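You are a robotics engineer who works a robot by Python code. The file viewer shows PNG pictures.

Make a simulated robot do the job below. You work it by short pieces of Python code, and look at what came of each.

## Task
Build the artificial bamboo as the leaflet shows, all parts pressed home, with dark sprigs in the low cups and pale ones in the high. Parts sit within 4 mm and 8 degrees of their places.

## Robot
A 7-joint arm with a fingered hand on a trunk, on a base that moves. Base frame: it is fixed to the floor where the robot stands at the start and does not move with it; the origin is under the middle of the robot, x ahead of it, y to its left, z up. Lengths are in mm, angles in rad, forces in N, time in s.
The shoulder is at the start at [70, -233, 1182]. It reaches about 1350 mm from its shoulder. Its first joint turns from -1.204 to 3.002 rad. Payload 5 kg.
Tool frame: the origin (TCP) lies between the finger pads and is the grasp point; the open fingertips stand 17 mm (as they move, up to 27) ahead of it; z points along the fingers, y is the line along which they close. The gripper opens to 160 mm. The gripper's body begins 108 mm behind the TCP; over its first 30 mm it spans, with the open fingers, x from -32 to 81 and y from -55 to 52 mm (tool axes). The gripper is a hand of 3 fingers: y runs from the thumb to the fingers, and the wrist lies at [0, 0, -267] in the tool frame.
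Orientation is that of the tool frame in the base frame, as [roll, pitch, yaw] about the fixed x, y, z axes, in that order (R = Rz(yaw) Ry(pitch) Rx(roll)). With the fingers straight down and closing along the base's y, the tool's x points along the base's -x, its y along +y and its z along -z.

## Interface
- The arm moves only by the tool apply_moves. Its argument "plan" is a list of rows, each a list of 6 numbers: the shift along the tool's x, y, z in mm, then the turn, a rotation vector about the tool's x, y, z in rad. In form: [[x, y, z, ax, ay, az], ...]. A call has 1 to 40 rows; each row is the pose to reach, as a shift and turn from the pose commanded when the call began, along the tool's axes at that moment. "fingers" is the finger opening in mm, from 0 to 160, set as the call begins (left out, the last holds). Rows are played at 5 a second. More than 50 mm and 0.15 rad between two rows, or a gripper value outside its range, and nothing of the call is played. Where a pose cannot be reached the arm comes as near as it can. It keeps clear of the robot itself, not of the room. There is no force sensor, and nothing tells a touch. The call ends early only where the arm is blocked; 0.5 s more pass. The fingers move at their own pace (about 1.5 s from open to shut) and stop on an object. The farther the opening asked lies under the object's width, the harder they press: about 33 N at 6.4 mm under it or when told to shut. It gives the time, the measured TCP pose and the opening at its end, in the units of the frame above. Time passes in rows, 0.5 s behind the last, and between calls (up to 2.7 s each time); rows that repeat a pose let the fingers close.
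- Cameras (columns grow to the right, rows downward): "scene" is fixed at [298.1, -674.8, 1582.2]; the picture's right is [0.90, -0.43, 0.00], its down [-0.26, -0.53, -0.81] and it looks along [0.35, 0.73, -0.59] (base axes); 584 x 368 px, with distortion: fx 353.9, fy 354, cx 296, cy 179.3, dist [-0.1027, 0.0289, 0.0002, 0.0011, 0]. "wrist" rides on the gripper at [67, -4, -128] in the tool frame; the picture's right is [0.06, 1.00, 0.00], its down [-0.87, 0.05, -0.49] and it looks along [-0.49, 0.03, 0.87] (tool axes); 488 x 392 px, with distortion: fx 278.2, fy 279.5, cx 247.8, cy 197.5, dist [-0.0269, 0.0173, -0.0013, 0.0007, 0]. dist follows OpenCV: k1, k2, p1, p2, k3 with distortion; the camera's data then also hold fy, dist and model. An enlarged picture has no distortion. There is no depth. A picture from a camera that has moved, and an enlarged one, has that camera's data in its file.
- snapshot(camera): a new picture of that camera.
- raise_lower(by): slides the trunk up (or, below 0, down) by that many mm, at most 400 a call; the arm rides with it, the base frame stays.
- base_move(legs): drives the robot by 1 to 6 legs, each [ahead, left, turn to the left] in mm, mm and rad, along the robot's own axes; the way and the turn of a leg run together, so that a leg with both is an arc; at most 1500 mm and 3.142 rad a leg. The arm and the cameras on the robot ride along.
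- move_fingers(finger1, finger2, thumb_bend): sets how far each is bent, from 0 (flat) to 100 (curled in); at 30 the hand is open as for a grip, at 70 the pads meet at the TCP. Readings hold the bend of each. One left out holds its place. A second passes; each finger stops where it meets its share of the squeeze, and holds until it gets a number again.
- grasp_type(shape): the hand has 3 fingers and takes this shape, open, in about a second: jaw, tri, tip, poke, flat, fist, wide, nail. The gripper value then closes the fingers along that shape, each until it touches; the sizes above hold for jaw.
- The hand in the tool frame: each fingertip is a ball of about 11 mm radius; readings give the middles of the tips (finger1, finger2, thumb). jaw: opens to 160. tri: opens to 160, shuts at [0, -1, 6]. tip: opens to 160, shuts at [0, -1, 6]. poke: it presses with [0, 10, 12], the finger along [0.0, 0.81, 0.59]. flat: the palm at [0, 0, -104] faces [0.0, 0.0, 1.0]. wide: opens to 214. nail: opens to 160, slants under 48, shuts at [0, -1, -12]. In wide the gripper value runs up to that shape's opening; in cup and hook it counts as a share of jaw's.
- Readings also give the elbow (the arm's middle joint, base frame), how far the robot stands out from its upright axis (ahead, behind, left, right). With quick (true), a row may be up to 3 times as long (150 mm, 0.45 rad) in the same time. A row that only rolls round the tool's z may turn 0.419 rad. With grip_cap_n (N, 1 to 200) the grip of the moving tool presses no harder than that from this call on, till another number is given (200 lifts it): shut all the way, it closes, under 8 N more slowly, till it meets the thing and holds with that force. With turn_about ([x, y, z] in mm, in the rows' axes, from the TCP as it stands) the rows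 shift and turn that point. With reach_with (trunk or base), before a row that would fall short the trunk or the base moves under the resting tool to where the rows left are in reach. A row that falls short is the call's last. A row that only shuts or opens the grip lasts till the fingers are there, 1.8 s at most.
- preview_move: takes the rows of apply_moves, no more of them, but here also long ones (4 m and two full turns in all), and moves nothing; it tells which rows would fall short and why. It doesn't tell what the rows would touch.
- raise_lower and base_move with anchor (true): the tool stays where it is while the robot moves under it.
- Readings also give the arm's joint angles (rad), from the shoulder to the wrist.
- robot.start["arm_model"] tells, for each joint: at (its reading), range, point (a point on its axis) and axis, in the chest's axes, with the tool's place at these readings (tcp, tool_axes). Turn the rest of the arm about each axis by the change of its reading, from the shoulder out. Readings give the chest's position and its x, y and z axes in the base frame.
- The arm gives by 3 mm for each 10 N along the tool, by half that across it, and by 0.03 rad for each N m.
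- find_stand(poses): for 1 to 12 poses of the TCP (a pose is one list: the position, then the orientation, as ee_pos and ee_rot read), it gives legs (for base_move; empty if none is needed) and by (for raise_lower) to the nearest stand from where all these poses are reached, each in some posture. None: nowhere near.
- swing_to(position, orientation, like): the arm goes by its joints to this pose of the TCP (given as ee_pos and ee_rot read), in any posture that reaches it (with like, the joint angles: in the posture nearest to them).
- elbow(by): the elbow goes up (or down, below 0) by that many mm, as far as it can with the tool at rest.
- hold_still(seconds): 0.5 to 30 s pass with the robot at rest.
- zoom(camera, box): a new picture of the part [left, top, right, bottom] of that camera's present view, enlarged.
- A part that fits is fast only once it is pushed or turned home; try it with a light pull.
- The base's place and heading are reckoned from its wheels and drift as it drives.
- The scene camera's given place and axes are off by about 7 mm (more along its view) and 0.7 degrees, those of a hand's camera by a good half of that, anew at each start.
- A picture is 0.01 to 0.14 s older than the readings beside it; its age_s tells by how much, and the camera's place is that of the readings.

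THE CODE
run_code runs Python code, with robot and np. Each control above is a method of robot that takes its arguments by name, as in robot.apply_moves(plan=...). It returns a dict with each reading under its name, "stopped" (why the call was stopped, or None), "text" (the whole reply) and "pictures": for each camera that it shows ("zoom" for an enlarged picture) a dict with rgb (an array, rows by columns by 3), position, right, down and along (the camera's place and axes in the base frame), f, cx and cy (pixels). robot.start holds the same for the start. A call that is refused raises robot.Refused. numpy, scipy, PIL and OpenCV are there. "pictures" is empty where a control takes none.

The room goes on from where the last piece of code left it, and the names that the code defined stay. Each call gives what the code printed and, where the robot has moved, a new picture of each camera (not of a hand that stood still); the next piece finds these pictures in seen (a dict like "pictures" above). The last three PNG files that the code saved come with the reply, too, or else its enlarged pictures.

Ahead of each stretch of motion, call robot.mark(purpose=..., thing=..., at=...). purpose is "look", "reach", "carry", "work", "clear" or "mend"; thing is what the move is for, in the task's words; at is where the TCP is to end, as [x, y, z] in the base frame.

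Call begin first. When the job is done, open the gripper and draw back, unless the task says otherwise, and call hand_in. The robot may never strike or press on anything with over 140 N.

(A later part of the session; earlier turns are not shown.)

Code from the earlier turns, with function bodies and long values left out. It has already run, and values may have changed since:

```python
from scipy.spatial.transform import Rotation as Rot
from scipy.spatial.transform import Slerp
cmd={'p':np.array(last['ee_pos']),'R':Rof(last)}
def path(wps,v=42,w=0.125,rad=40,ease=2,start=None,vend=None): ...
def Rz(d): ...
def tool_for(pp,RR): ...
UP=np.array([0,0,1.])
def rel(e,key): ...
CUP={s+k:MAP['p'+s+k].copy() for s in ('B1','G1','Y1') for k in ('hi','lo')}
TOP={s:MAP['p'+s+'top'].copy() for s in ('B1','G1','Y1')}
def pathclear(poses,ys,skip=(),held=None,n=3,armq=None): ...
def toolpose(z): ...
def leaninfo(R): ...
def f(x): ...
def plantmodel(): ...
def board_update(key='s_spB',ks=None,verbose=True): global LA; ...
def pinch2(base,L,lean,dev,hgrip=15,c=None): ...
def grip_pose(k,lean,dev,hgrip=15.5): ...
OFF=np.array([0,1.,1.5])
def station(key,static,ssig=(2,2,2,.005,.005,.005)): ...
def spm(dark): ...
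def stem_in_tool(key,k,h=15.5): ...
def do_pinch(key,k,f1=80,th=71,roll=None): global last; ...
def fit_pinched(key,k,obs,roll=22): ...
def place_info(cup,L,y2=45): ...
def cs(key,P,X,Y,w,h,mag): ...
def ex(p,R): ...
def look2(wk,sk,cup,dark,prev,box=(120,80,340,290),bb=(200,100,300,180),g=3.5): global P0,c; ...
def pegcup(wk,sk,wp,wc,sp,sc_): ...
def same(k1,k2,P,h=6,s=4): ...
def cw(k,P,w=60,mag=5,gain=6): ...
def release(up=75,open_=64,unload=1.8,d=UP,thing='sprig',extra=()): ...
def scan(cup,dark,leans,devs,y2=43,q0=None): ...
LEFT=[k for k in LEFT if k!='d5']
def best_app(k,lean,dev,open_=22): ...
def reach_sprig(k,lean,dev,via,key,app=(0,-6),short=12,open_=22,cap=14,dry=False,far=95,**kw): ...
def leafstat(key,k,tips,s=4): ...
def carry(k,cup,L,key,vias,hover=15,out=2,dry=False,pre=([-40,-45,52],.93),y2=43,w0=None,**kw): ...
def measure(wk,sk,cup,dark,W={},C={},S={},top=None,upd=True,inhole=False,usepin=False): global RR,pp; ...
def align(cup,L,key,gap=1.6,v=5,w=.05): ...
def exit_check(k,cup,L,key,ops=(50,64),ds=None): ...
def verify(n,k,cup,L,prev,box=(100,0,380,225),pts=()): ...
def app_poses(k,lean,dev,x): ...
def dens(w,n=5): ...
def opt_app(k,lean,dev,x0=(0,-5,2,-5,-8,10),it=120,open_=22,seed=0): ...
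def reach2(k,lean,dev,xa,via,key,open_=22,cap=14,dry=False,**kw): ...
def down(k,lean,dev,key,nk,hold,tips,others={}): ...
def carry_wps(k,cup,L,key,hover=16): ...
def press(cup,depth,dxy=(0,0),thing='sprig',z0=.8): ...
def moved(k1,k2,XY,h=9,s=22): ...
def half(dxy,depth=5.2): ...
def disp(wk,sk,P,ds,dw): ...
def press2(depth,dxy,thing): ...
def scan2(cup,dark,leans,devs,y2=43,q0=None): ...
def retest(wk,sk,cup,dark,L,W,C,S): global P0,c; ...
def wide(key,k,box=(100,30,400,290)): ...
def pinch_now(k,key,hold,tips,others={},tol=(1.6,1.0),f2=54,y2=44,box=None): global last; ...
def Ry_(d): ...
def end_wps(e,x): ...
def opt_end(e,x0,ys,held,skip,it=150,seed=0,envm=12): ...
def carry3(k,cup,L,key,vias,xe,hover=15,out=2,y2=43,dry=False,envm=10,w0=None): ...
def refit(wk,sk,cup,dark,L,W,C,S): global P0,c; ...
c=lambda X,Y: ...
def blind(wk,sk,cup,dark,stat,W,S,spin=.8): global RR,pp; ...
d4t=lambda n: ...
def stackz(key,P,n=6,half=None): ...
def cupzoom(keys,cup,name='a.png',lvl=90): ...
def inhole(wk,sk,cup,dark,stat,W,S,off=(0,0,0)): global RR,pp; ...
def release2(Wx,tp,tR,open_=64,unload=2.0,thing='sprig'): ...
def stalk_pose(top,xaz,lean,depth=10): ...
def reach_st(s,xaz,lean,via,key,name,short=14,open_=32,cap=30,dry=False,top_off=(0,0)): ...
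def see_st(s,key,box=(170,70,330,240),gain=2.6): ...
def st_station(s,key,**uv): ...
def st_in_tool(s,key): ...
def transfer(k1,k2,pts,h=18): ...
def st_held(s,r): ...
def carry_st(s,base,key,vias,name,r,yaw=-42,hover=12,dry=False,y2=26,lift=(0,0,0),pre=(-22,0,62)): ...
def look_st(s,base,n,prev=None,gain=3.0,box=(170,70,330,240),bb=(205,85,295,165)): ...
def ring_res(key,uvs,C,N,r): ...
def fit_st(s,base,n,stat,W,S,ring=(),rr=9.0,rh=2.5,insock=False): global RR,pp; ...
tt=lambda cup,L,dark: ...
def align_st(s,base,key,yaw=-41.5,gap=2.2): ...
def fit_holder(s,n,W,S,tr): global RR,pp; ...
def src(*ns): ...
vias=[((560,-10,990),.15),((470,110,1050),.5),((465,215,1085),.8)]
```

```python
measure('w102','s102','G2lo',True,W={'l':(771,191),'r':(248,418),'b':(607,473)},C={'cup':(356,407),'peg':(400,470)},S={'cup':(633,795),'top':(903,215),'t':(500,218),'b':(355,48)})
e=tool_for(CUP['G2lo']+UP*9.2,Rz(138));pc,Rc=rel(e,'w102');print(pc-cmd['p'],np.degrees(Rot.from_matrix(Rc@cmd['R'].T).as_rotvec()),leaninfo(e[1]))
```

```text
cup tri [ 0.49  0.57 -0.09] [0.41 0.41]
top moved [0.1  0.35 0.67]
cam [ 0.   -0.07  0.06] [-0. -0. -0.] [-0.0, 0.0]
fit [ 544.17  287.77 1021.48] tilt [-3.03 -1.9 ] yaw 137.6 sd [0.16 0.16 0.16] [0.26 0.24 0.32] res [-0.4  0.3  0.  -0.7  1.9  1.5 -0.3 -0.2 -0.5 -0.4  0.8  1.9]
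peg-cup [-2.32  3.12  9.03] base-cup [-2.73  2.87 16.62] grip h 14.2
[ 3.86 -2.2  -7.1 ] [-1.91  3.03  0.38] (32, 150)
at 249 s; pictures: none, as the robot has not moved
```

```python
align('G2lo',138,'w102',gap=1.6)
look2('w103','s103','G2lo',True,'w102');
```

```text
move [ 3.86 -2.2  -7.1 ] [-1.91  3.03  0.38]
t 249.8 n 3 ee [544.8, 278.8, 1034.9] err [-0.9  0.9  1.5] [ 0.15 -0.48  0.26] gap 9.3 tips [[15.3, 8.4, 3.3], [-15.2, 41.3, 6.2], [0.1, -8.8, 5.4]] q [ 2.75  0.14 -2.03  1.96 -1.3   0.53  2.73] stop None
pred peg-cup [-0.51 -0.99  0.76] [-0.29  0.09]
scene crop: cup [633. 794.] {'h': [617.0, 694.0], 't': [575.0, 334.0], 'b': [445.0, 181.0], 'peg': [629.0, 792.0]}
wrist {'h': [544.0, 291.0], 't': [601.0, 439.0], 'b': [613.0, 477.0], 'l': [769.0, 192.0], 'r': [248.0, 415.0], 'm': [581.0, 562.0], 'peg': [530.0, 254.0]} close: peg [399. 470.] cup [411. 450.]
at 250 s; pictures: scene, wrist, a.png, b.png, c.png
```

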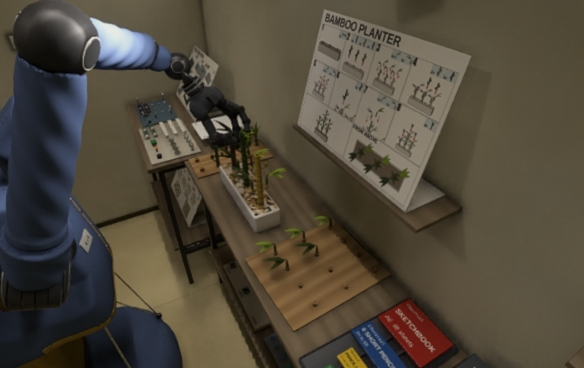

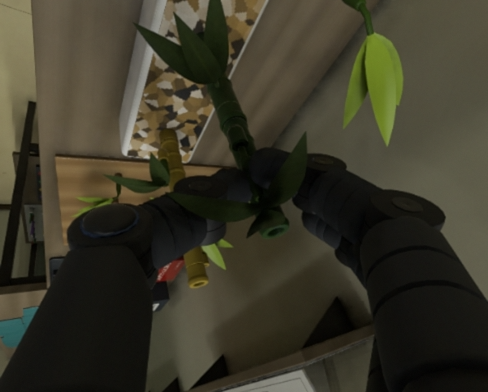

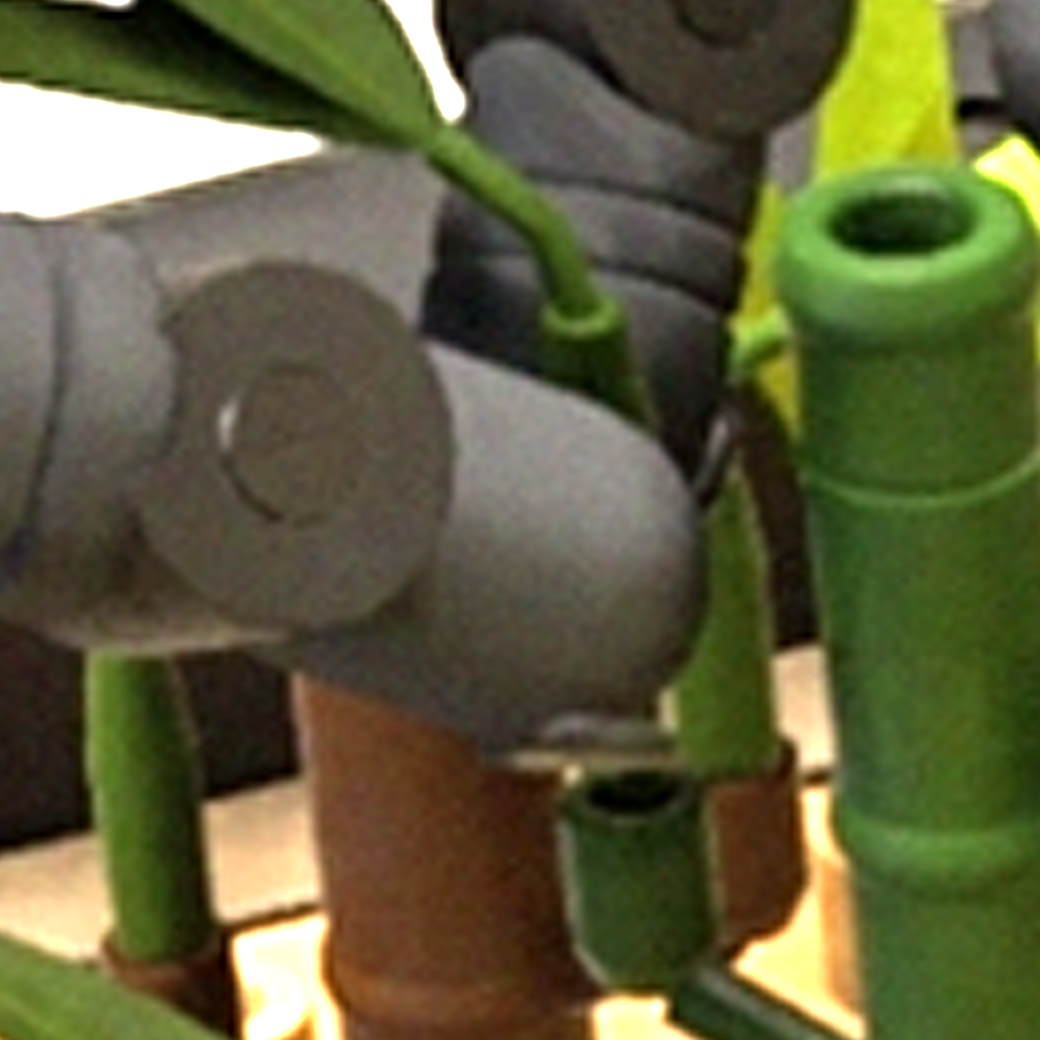

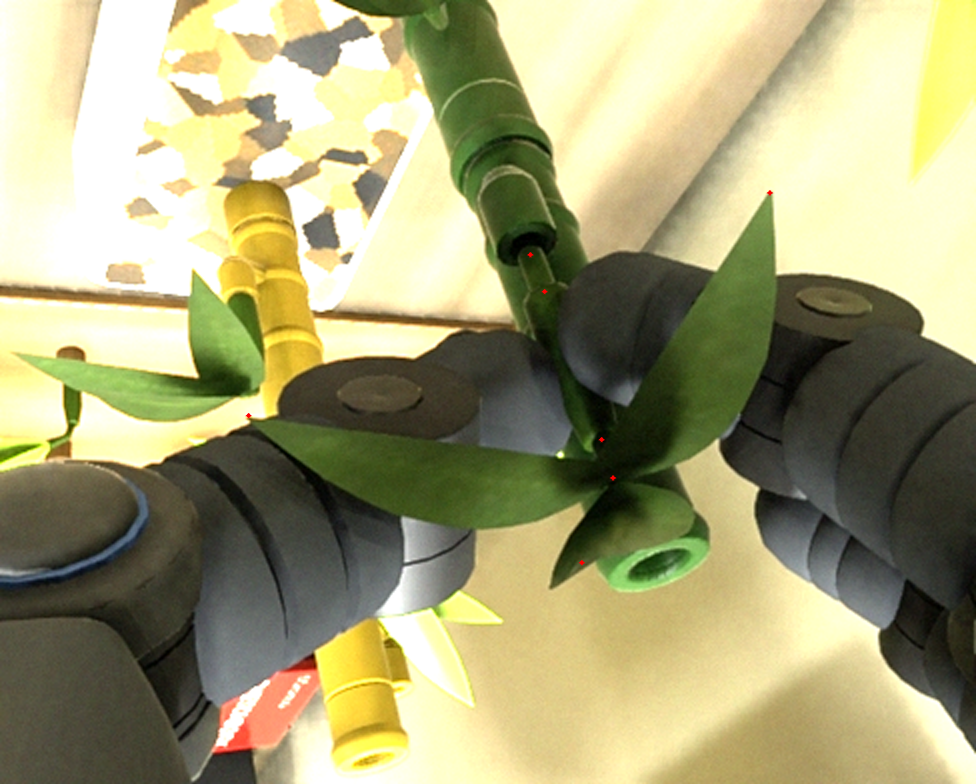

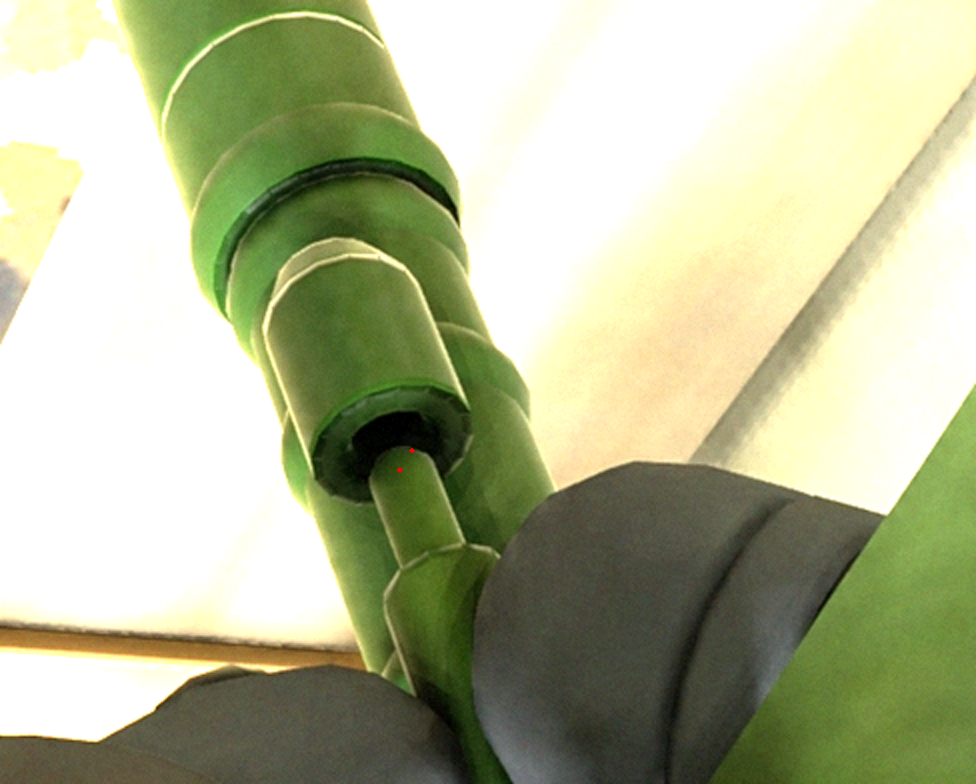

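```python
measure('w103','s103','G2lo',True,W={'l':(771,191),'r':(248,418),'b':(607,473)},C={'cup':(392,442),'peg':(400,470)},S={'cup':(633,795),'t':(582,320),'b':(435,142)});
```

```text
cup tri [-0.5  -0.21 -0.35] [0.58 0.58]
cam [0.92 0.16 0.64] [-0.   -0.02  0.01] [0.1, 0.0]
fit [ 547.03  284.41 1014.11] tilt [-0.38  0.04] yaw 138.1 sd [0.16 0.16 0.16] [0.26 0.24 0.32] res [-0.   0.2 -0.5 -0.8  1.8  1.7 -0.4 -0.3 -0.3 -0.7  1.6  2.1]
peg-cup [ 0.19 -0.45  1.72] base-cup [ 0.14 -0.44  9.32] grip h 13.9
at 250 s; pictures: none, as the robot has not moved
```

```python
press('G2lo',9.32+3.6,(0.15,0.15),'dark sprig')
look2('w104','s104','G2lo',True,'w103');
print([same('s103','s104',P,8) for P in (TOP['G2'],TOP['B1'],CUP['G2hi'])])
```

```text
t 251.3 n 7 ee [545.3, 279.8, 1023.9] err [-0.5  1.8  3.5] [ 0.15 -0.48  0.26] gap 9.3 tips [[15.3, 8.4, 3.3], [-15.2, 41.3, 6.2], [0.1, -8.8, 5.4]] q [ 2.74  0.14 -2.02  1.97 -1.3   0.52  2.75] stop None
pred peg-cup [ 0.04  1.3  -9.01] [-0.29 -0.03]
scene crop: cup [633. 794.] {'h': [629.0, 803.0], 't': [587.0, 448.0], 'b': [459.0, 296.0], 'peg': [640.0, 901.0]}
wrist {'h': [544.0, 291.0], 't': [601.0, 440.0], 'b': [612.0, 478.0], 'l': [771.0, 192.0], 'r': [246.0, 415.0], 'm': [581.0, 564.0], 'peg': [530.0, 254.0]} close: peg [399. 469.] cup [432. 600.]
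[(array([2.96, 0.15]), 0.85), (array([-0.4 ,  0.65]), 0.34), (array([ 0.39, -0.24]), 0.98)]
at 251 s; pictures: scene, wrist, a.png, b.png, c.png
```

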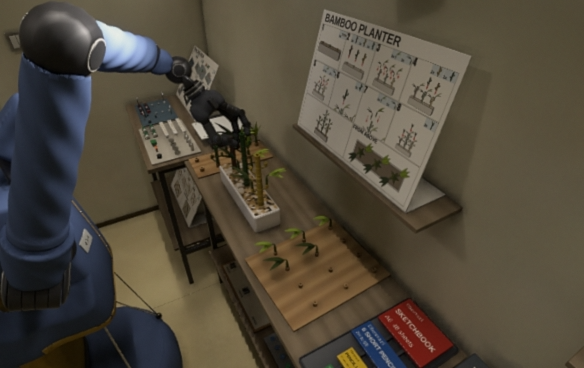

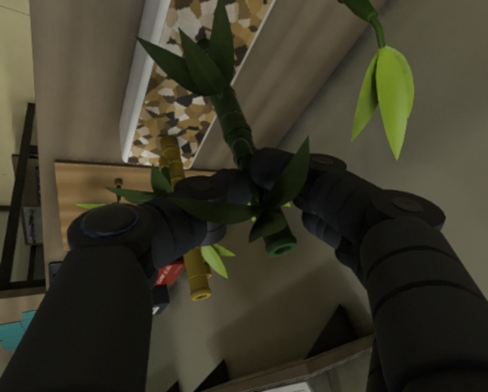

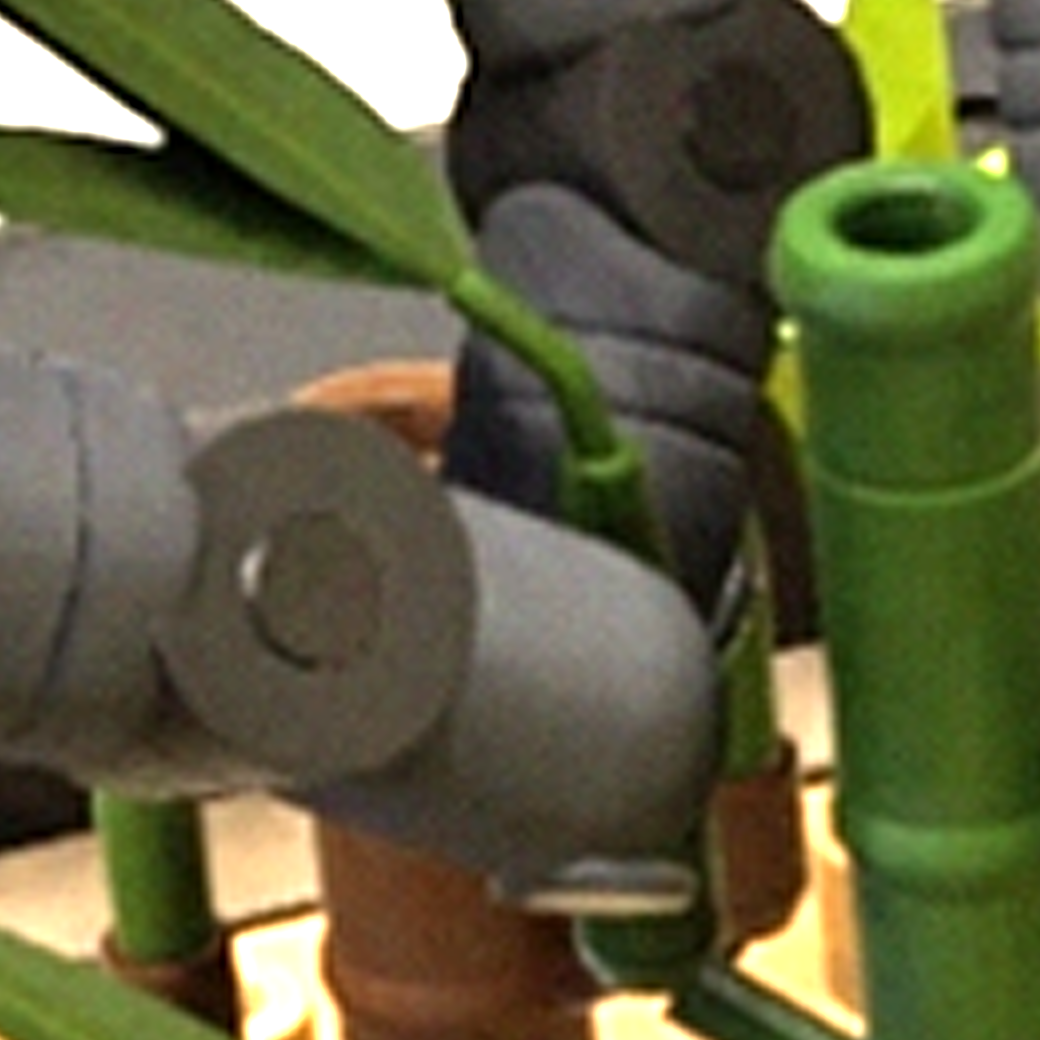

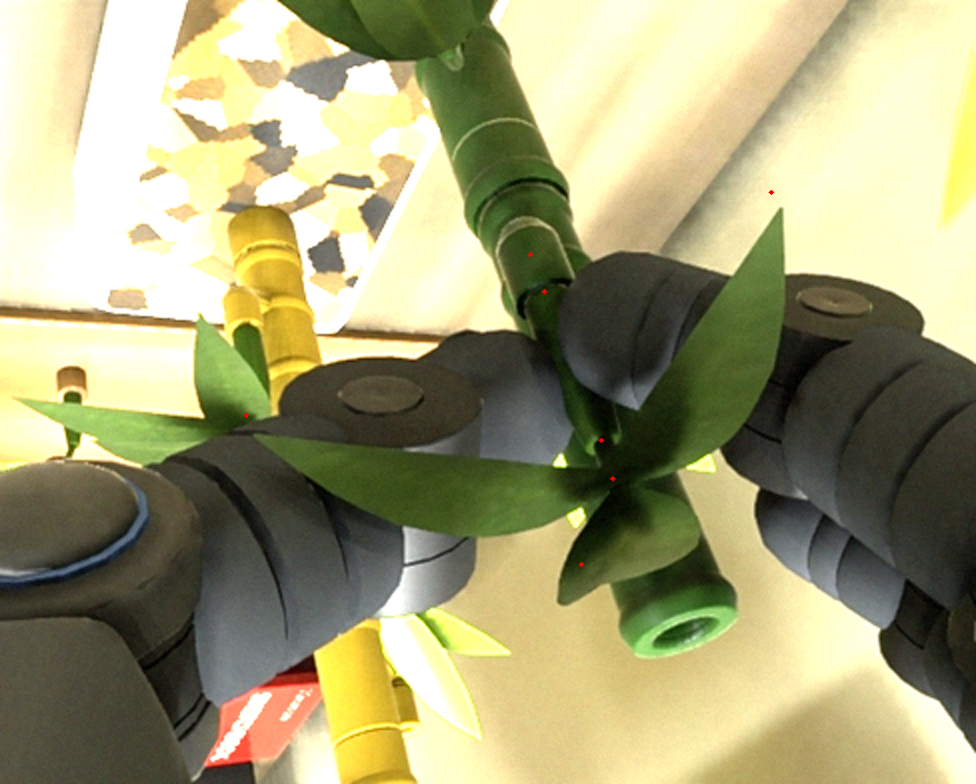

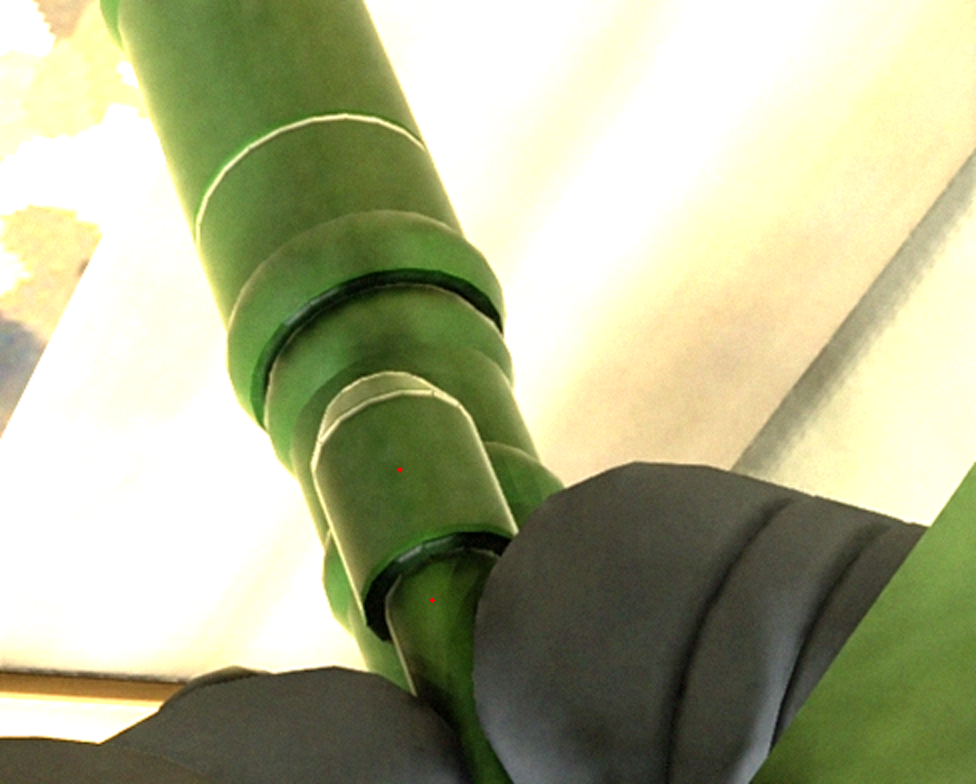

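```python
measure('w104','s104','G2lo',True,W={'l':(781,208),'r':(255,436),'b':(611,482)},C={'cup':(444,594)},S={'t':(600,462),'b':(460,288)},upd=False,inhole=True);
exit_check('d3','G2lo',138,'w104')
```

```text
cam [ 0.41 -0.35  0.7 ] [-0.01 -0.01  0.  ] [0.0, 0.0]
fit [ 546.64  284.8  1003.27] tilt [ 0.61 -0.22] yaw 138.1 sd [0.28 0.37 0.25] [0.39 0.38 0.34] res [-1.   0.7  1.  -0.7  0.8  0.1 -0.9 -0.7  1.   1.7 -0.6 -0.1]
peg-cup [-0.33 -0.03 -9.12] base-cup [-0.25 -0.06 -1.52] grip h 14.0
50 [0. 0. 1.] [(2.9, 'f2', 'G2'), (18.8, 'th', 'd3'), (20.5, 'f1', 'G2')]
50 [-0.11  0.1   1.  ] [(2.6, 'f2', 'G2'), (16.0, 'th', 'd3'), (20.3, 'f1', 'd3')]
50 [ 0.11 -0.1   1.  ] [(3.0, 'f2', 'G2'), (18.9, 'f1', 'G2'), (20.9, 'f1', 'd3')]
64 [0. 0. 1.] [(9.5, 'f2', 'G2'), (20.9, 'f1', 'p6'), (23.3, 'th', 'd3')]
64 [-0.11  0.1   1.  ] [(9.3, 'f2', 'G2'), (20.7, 'th', 'd3'), (20.9, 'f1', 'p6')]
64 [ 0.11 -0.1   1.  ] [(9.5, 'f2', 'G2'), (20.9, 'f1', 'p6'), (24.0, 'f1', 'G2')]
at 251 s; pictures: none, as the robot has not moved
```

```python
release(thing='dark sprig',unload=2)
verify(105,'d3','G2lo',138,'s104',pts=[CUP['G2hi'],TOP['Y2']])
board_update('s_spC',ks=LEFT)
xa=opt_app('d1',30,20)
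```

```text
t 251.9 n 1 ee [545.6, 280.2, 1024.3] err [-0.2  2.2  1.9] [ 0.19 -0.57  0.43] gap 10.5 tips [[15.3, 8.4, 3.3], [-15.2, 41.3, 6.2], [0.0, -12.3, 5.2]] q [ 2.74  0.14 -2.02  1.97 -1.3   0.52  2.75] stop None
t 254.6 n 7 ee [545.9, 279.9, 1098.2] err [0.1 1.9 0.8] [ 0.26 -0.44  0.26] gap 63.9 tips [[14.3, 43.4, 7.3], [-15.3, 42.6, 7.9], [0.5, -44.6, 5.9]] q [ 2.81  0.13 -2.04  1.86 -1.35  0.61  2.61] stop None
(array([-0.4 ,  0.24]), 0.98)
(array([-0.21,  0.04]), 1.0)
board [-2.48  4.38  0.25] 5 0.5
[-9.1  6.5  2.5  1.5  0.6  4.3] [(6.6, 'f2', 'd2'), (7.1, 'f1', 'd1'), (7.3, 'th', 'd1'), (11.0, 'f1', 'p1')]
at 255 s; pictures: scene, wrist, a.png, b.png
```

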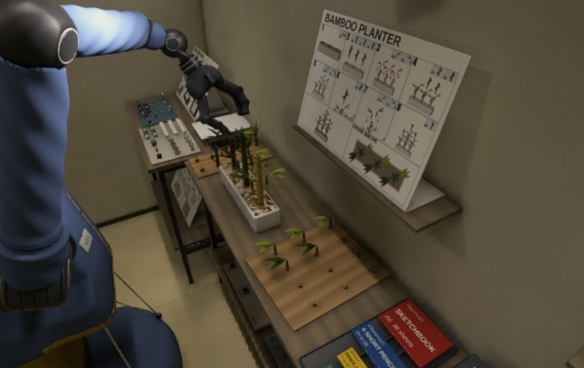

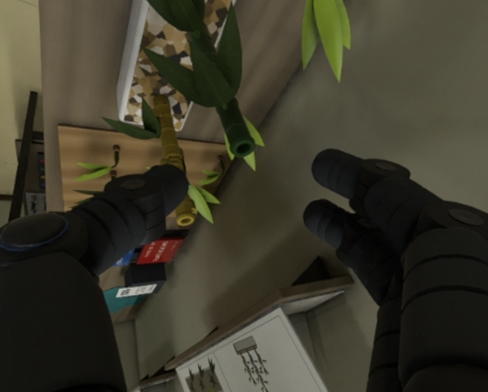

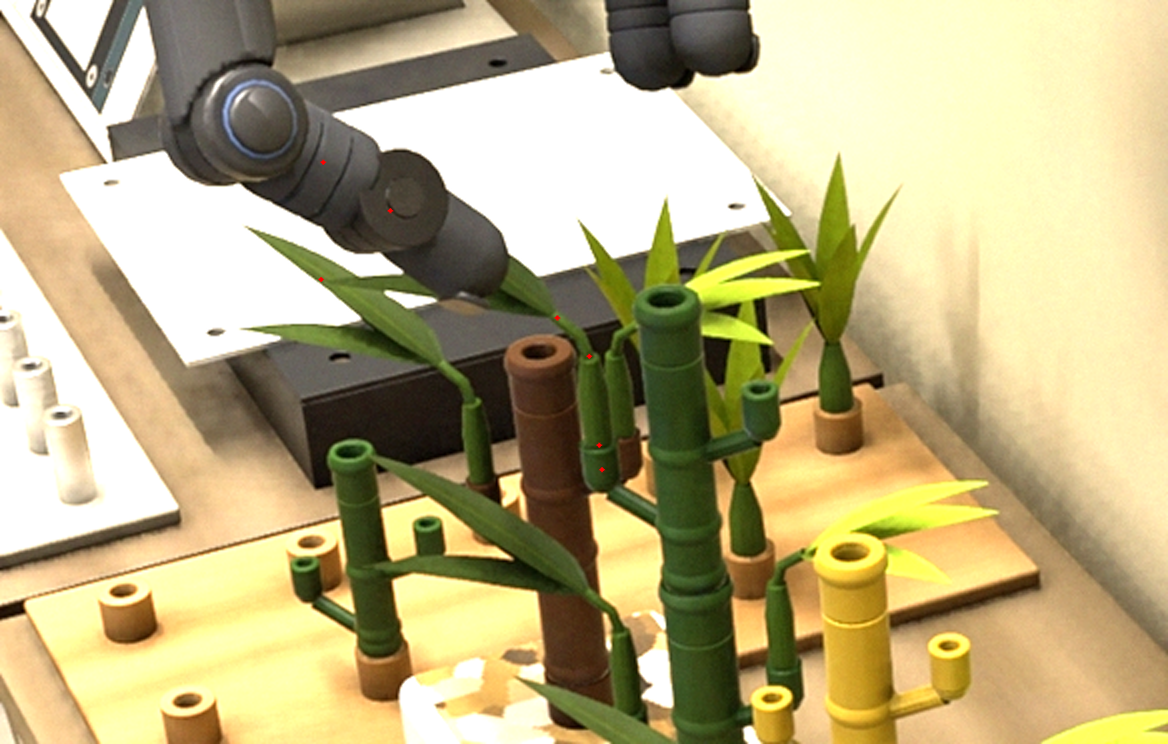

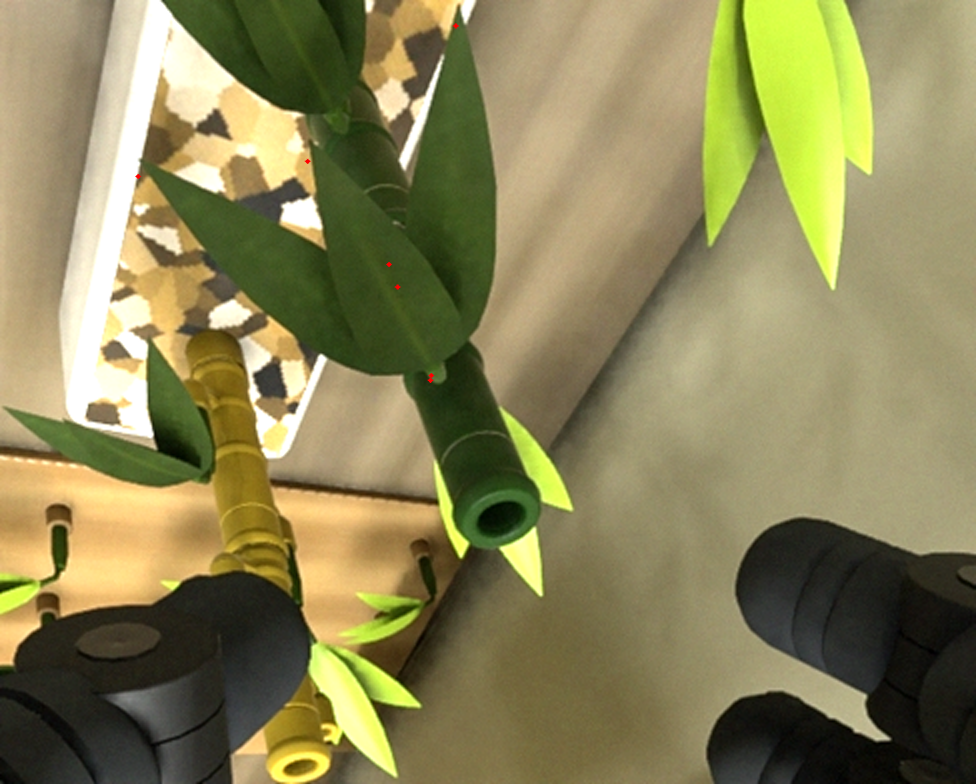

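```python
xa=np.array([-9,6,2.5,-3,2,4.])
via=[((525,225,1110),.1),((505,90,1065),.45),((530,-45,955),.9)]
sl=Slerp([0,1],Rot.from_matrix([cmd['R'],app_poses('d1',30,21,xa)[0][1]]))
print(pathclear(path([(np.array(v,float),sl(s).as_matrix()) for v,s in via[:2]],start=(cmd['p']+OFF,cmd['R']),v=10,ease=4),(43,43,-44),n=4))
reach2('d1',30,21,xa,via,'w106')
```

```text
[(35.8, 'th', 'd3'), (43.9, 'f1', 'G2'), (44.2, 'f1', 'Y2'), (45.5, 'f2', 'Y2')]
17 [(6.2, 'f2', 'd2'), (7.3, 'f1', 'd1'), (7.5, 'th', 'd1'), (9.8, 'f1', 'p1'), (18.0, 'f2', 'd1'), (21.9, 'th', 'd2')]
t 258.3 n 17 ee [560.6, -72.2, 832.8] err [-1.5  2.4  0.5] [ 0.07 -0.42  0.04] gap 22.4 tips [[15.3, 22.7, 6.0], [-15.0, 20.2, 5.7], [0.1, -22.9, 4.7]] q [ 2.46  1.24 -2.12  2.21 -1.13  0.27  1.03] stop None
w106 {'h': [375.0, 320.0], 't': [434.0, 458.0], 'b': [463.0, 476.0], 'l': [805.0, 66.0], 'r': [287.0, 149.0], 'm': [725.0, 230.0], 'peg': [361.0, 286.0]}
{'p1': [797.0, 240.0], 'p2': [662.0, 590.0], 'p3': [592.0, 774.0], 'd2': [372.0, 666.0], 'p5': [45.0, 751.0]}
at 258 s; pictures: scene, wrist, a.png
```

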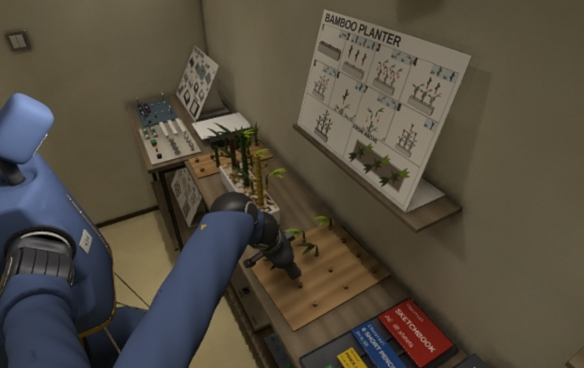

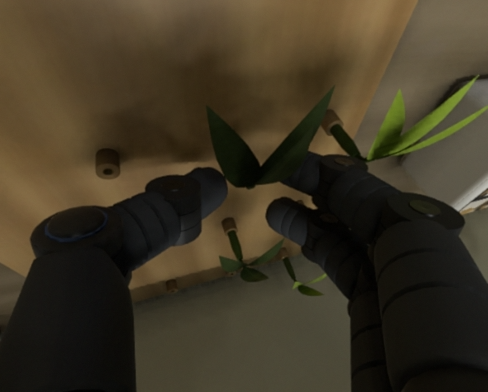

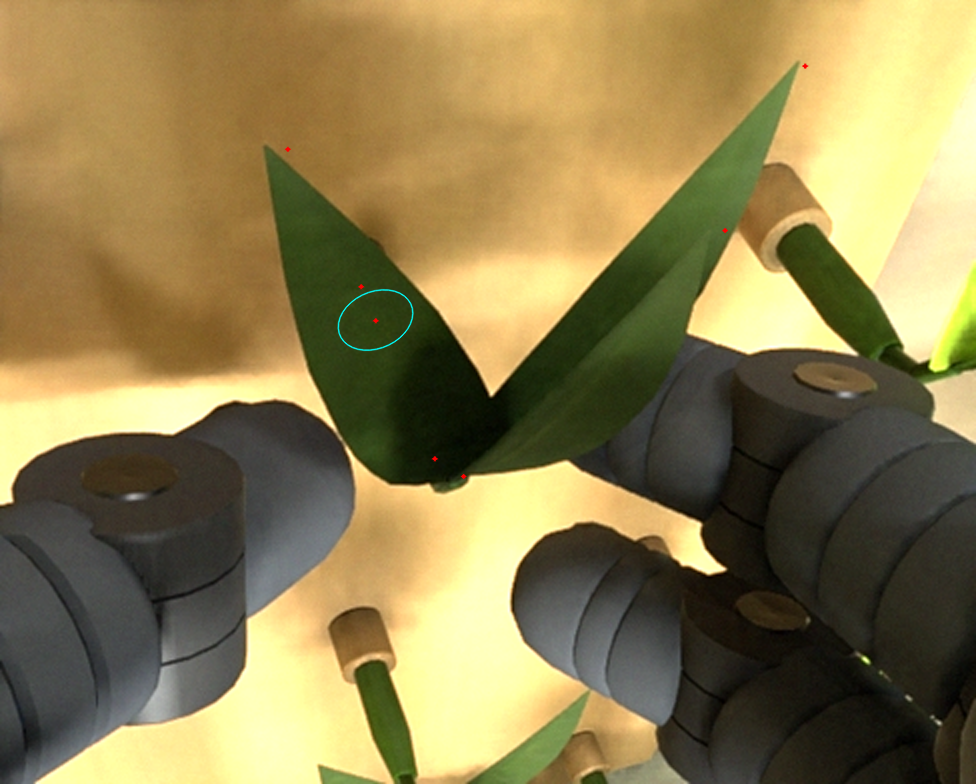

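```python
down('d1',30,21,'w106','w107',None,{'l':(800,61),'r':(264,145),'m':(708,228)},{'p1':(796,241),'d2':(369,668)})
```

```text
cam [ 0.93  1.81 -0.8 ] [-0.09  0.03 -0.07] [-0.7, -0.6, -0.5, 0.2, -0.7, 0.0, 0.8, 0.2, 0.8, 0.1]
[  1.49  -2.73 -10.44]
t 259.3 n 3 ee [563.5, -75.3, 822.3] err [-0.1  2.1  0.5] [ 0.34 -0.11  0.02] gap 22.4 tips [[15.3, 22.7, 6.0], [-15.0, 20.2, 5.7], [0.1, -22.9, 4.7]] q [ 2.44  1.24 -2.12  2.2  -1.12  0.26  1.02] stop None
w107 {'h': [409.0, 349.0], 't': [476.0, 496.0], 'b': [510.0, 517.0], 'l': [908.0, 86.0], 'r': [351.0, 183.0], 'm': [862.0, 277.0], 'peg': [392.0, 313.0]}
{'p1': [845.0, 261.0], 'p2': [693.0, 618.0], 'd2': [396.0, 699.0]}
at 259 s; pictures: scene, wrist, a.png
```

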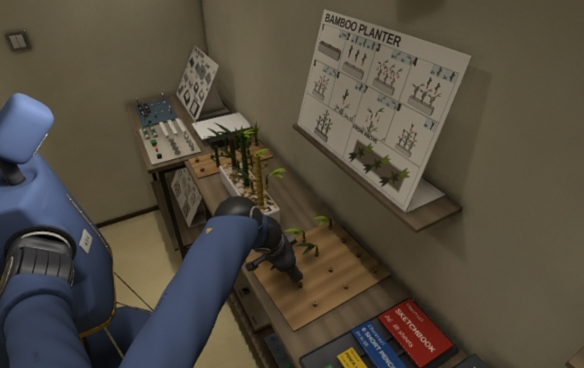

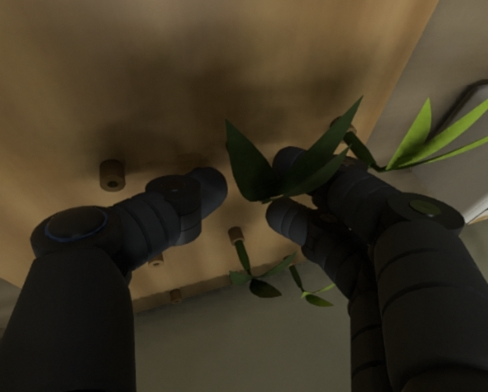

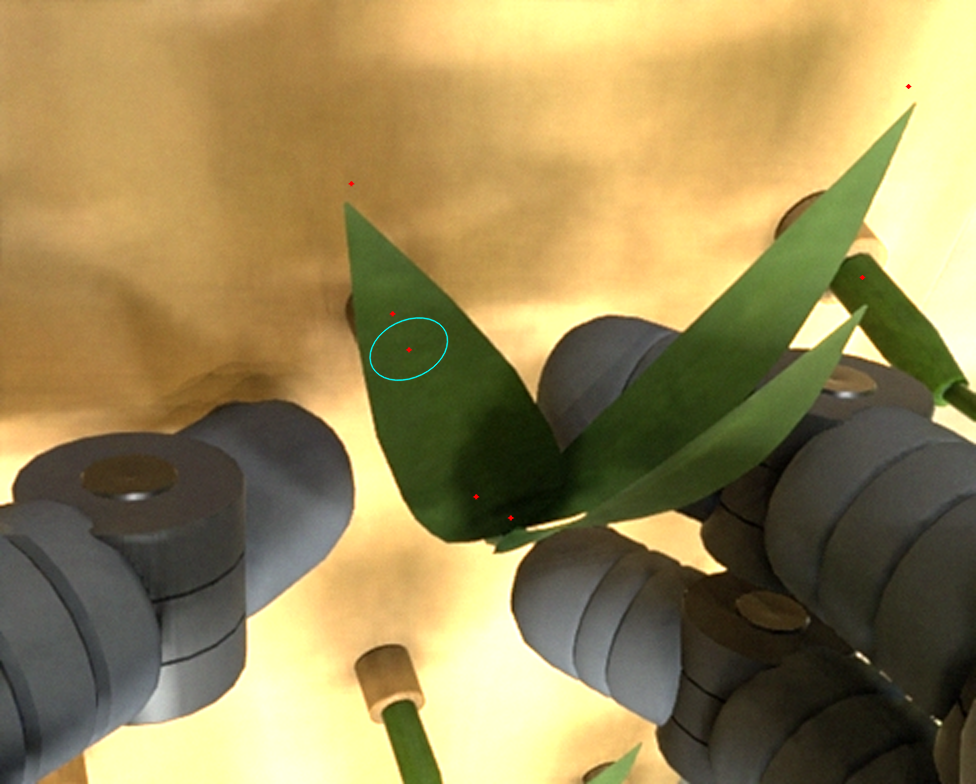

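```python
pinch_now('d1','w107',None,{'l':(915,102),'r':(345,202),'m':(866,305)},{'p1':(849,271),'d2':(397,706)})
```

```text
cam [-0.17  0.8  -1.7 ] [-0.09 -0.01 -0.04] [-0.7, -0.6, -0.2, 0.6, -0.4, 0.1, 0.7, 0.3, 0.3, -0.3]
stem pt [8.45 0.23 3.54] grip height 15.4 along pinch 0.5 across 0.8
[(8.1, 'f1', 'p1'), (8.9, 'f1', 'd1'), (9.5, 'th', 'd1')]
[71.0, 54.0, 70.0] [[15.4, 9.2, 2.8], [-14.7, 42.4, 5.4], [-0.5, -10.3, 4.8]] 261.8
w107p {'h': [456.0, 249.0], 't': [515.0, 385.0], 'b': [529.0, 411.0], 'l': [710.0, 19.0], 'r': [180.0, 235.0], 'm': [542.0, 303.0], 'peg': [441.0, 216.0]}
at 262 s; pictures: scene, wrist, a.png
```

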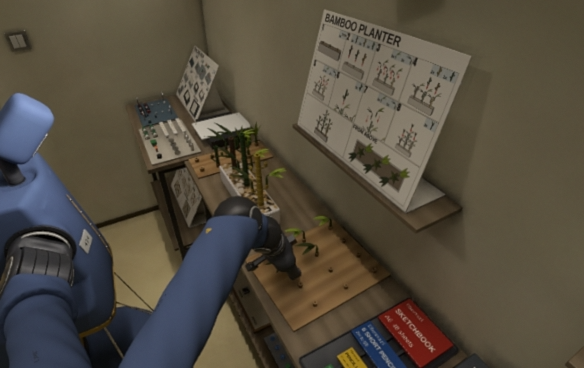

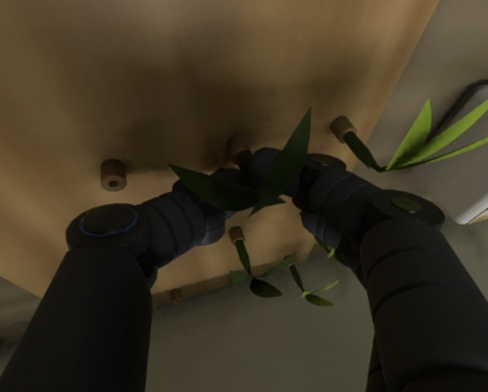

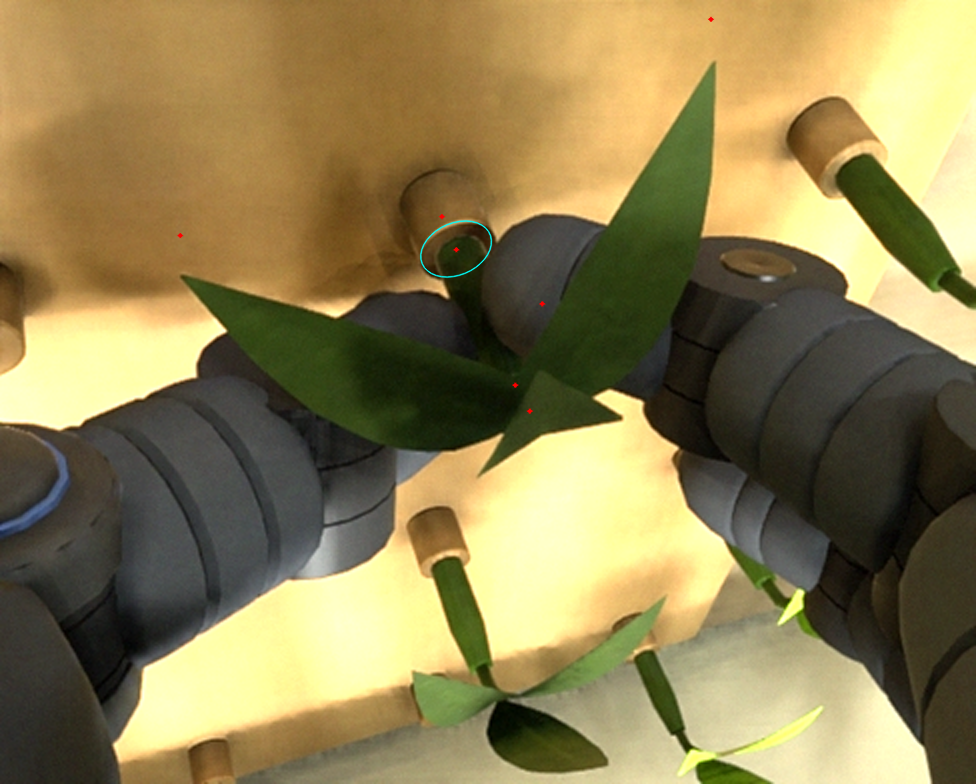

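```python
fit_pinched('w107p','d1',[('l',(715,61),3),('r',(181,275),3),('m',(538,369),4)],roll=16)
LEFT.remove('d1');place_info('Y2lo',138,y2=43)
vias=[((490,30,1010),.4),((485,110,1062),.8)]
if carry('d1','Y2lo',138,'w107p',vias,pre=([-30,-12,58],.97),dry=True) is False: pass
```

```text
fit [558.57 -72.26 800.88] tilt [-0.36 -1.12] yaw -157.8 sd [0.47 0.53 0.71] [0.38 0.45 0.4 ] res [-0.2 -0.  -0.2 -0.2  0.3  0.2  0.2  0.3  0. ]
grip pt [7.85 0.6  3.7 ] stem [-0.37  0.31 -0.87] line.stem 2.0
Y2lo (29, 157) [ 2.69  0.41 -2.04  2.09 -1.32  0.42  2.6 ] 0.0 [(5.2, 'th', 'Y2'), (7.0, 'f1', 'Y2'), (11.8, 'f2', 'Y2'), (32.7, 'f1', 'd4'), (33.8, 'th', 'Y1')]
20 [(3.8, 'held', 'Y2'), (6.8, 'th', 'Y2'), (12.4, 'f2', 'Y2'), (13.5, 'f1', 'Y2'), (15.4, 'f2', 'd2'), (18.0, 'f2', 'p2'), (23.4, 'f1', 'p1')]
DRY every row is in reach
at 262 s; pictures: scene, wrist
```

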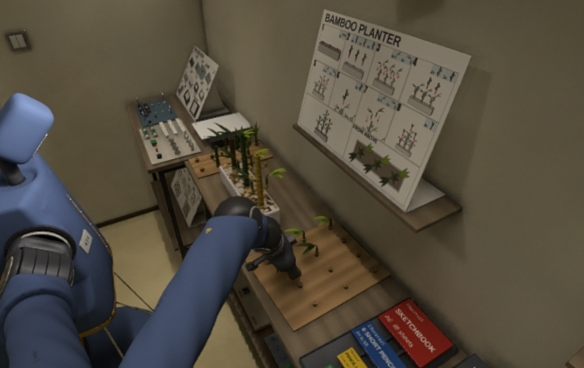

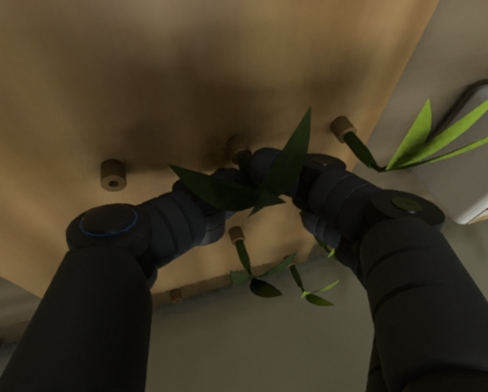

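```python
carry('d1','Y2lo',138,'w107p',vias,pre=([-30,-12,58],.97),out=1.5)
look2('w108','s108','Y2lo',True,'w107p');
```

```text
20 [(3.7, 'held', 'Y2'), (6.4, 'th', 'Y2'), (12.5, 'f2', 'Y2'), (13.0, 'f1', 'Y2'), (15.4, 'f2', 'd2'), (18.0, 'f2', 'p2'), (23.4, 'f1', 'p1')]
t 266.2 n 20 ee [551.5, 163.3, 1028.3] err [-0.4  1.5  1.8] [ 0.11 -0.23  0.02] gap 9.7 tips [[15.0, 10.2, 3.0], [-14.7, 42.4, 5.4], [-0.7, -9.4, 4.2]] q [ 2.74  0.39 -2.08  2.07 -1.29  0.47  2.59] stop None
pred peg-cup [-2.8   0.09  7.4 ] [0.03 0.  ]
scene crop: cup [634. 806.] {'h': [573.0, 613.0], 't': [540.0, 239.0], 'b': [404.0, 75.0], 'peg': [582.0, 716.0]}
wrist {'h': [534.0, 291.0], 't': [592.0, 431.0], 'b': [605.0, 460.0], 'l': [789.0, 99.0], 'r': [256.0, 312.0], 'm': [614.0, 407.0], 'peg': [520.0, 257.0]} close: peg [374. 476.] cup [376. 406.]
at 266 s; pictures: scene, wrist, a.png, b.png, c.png
```

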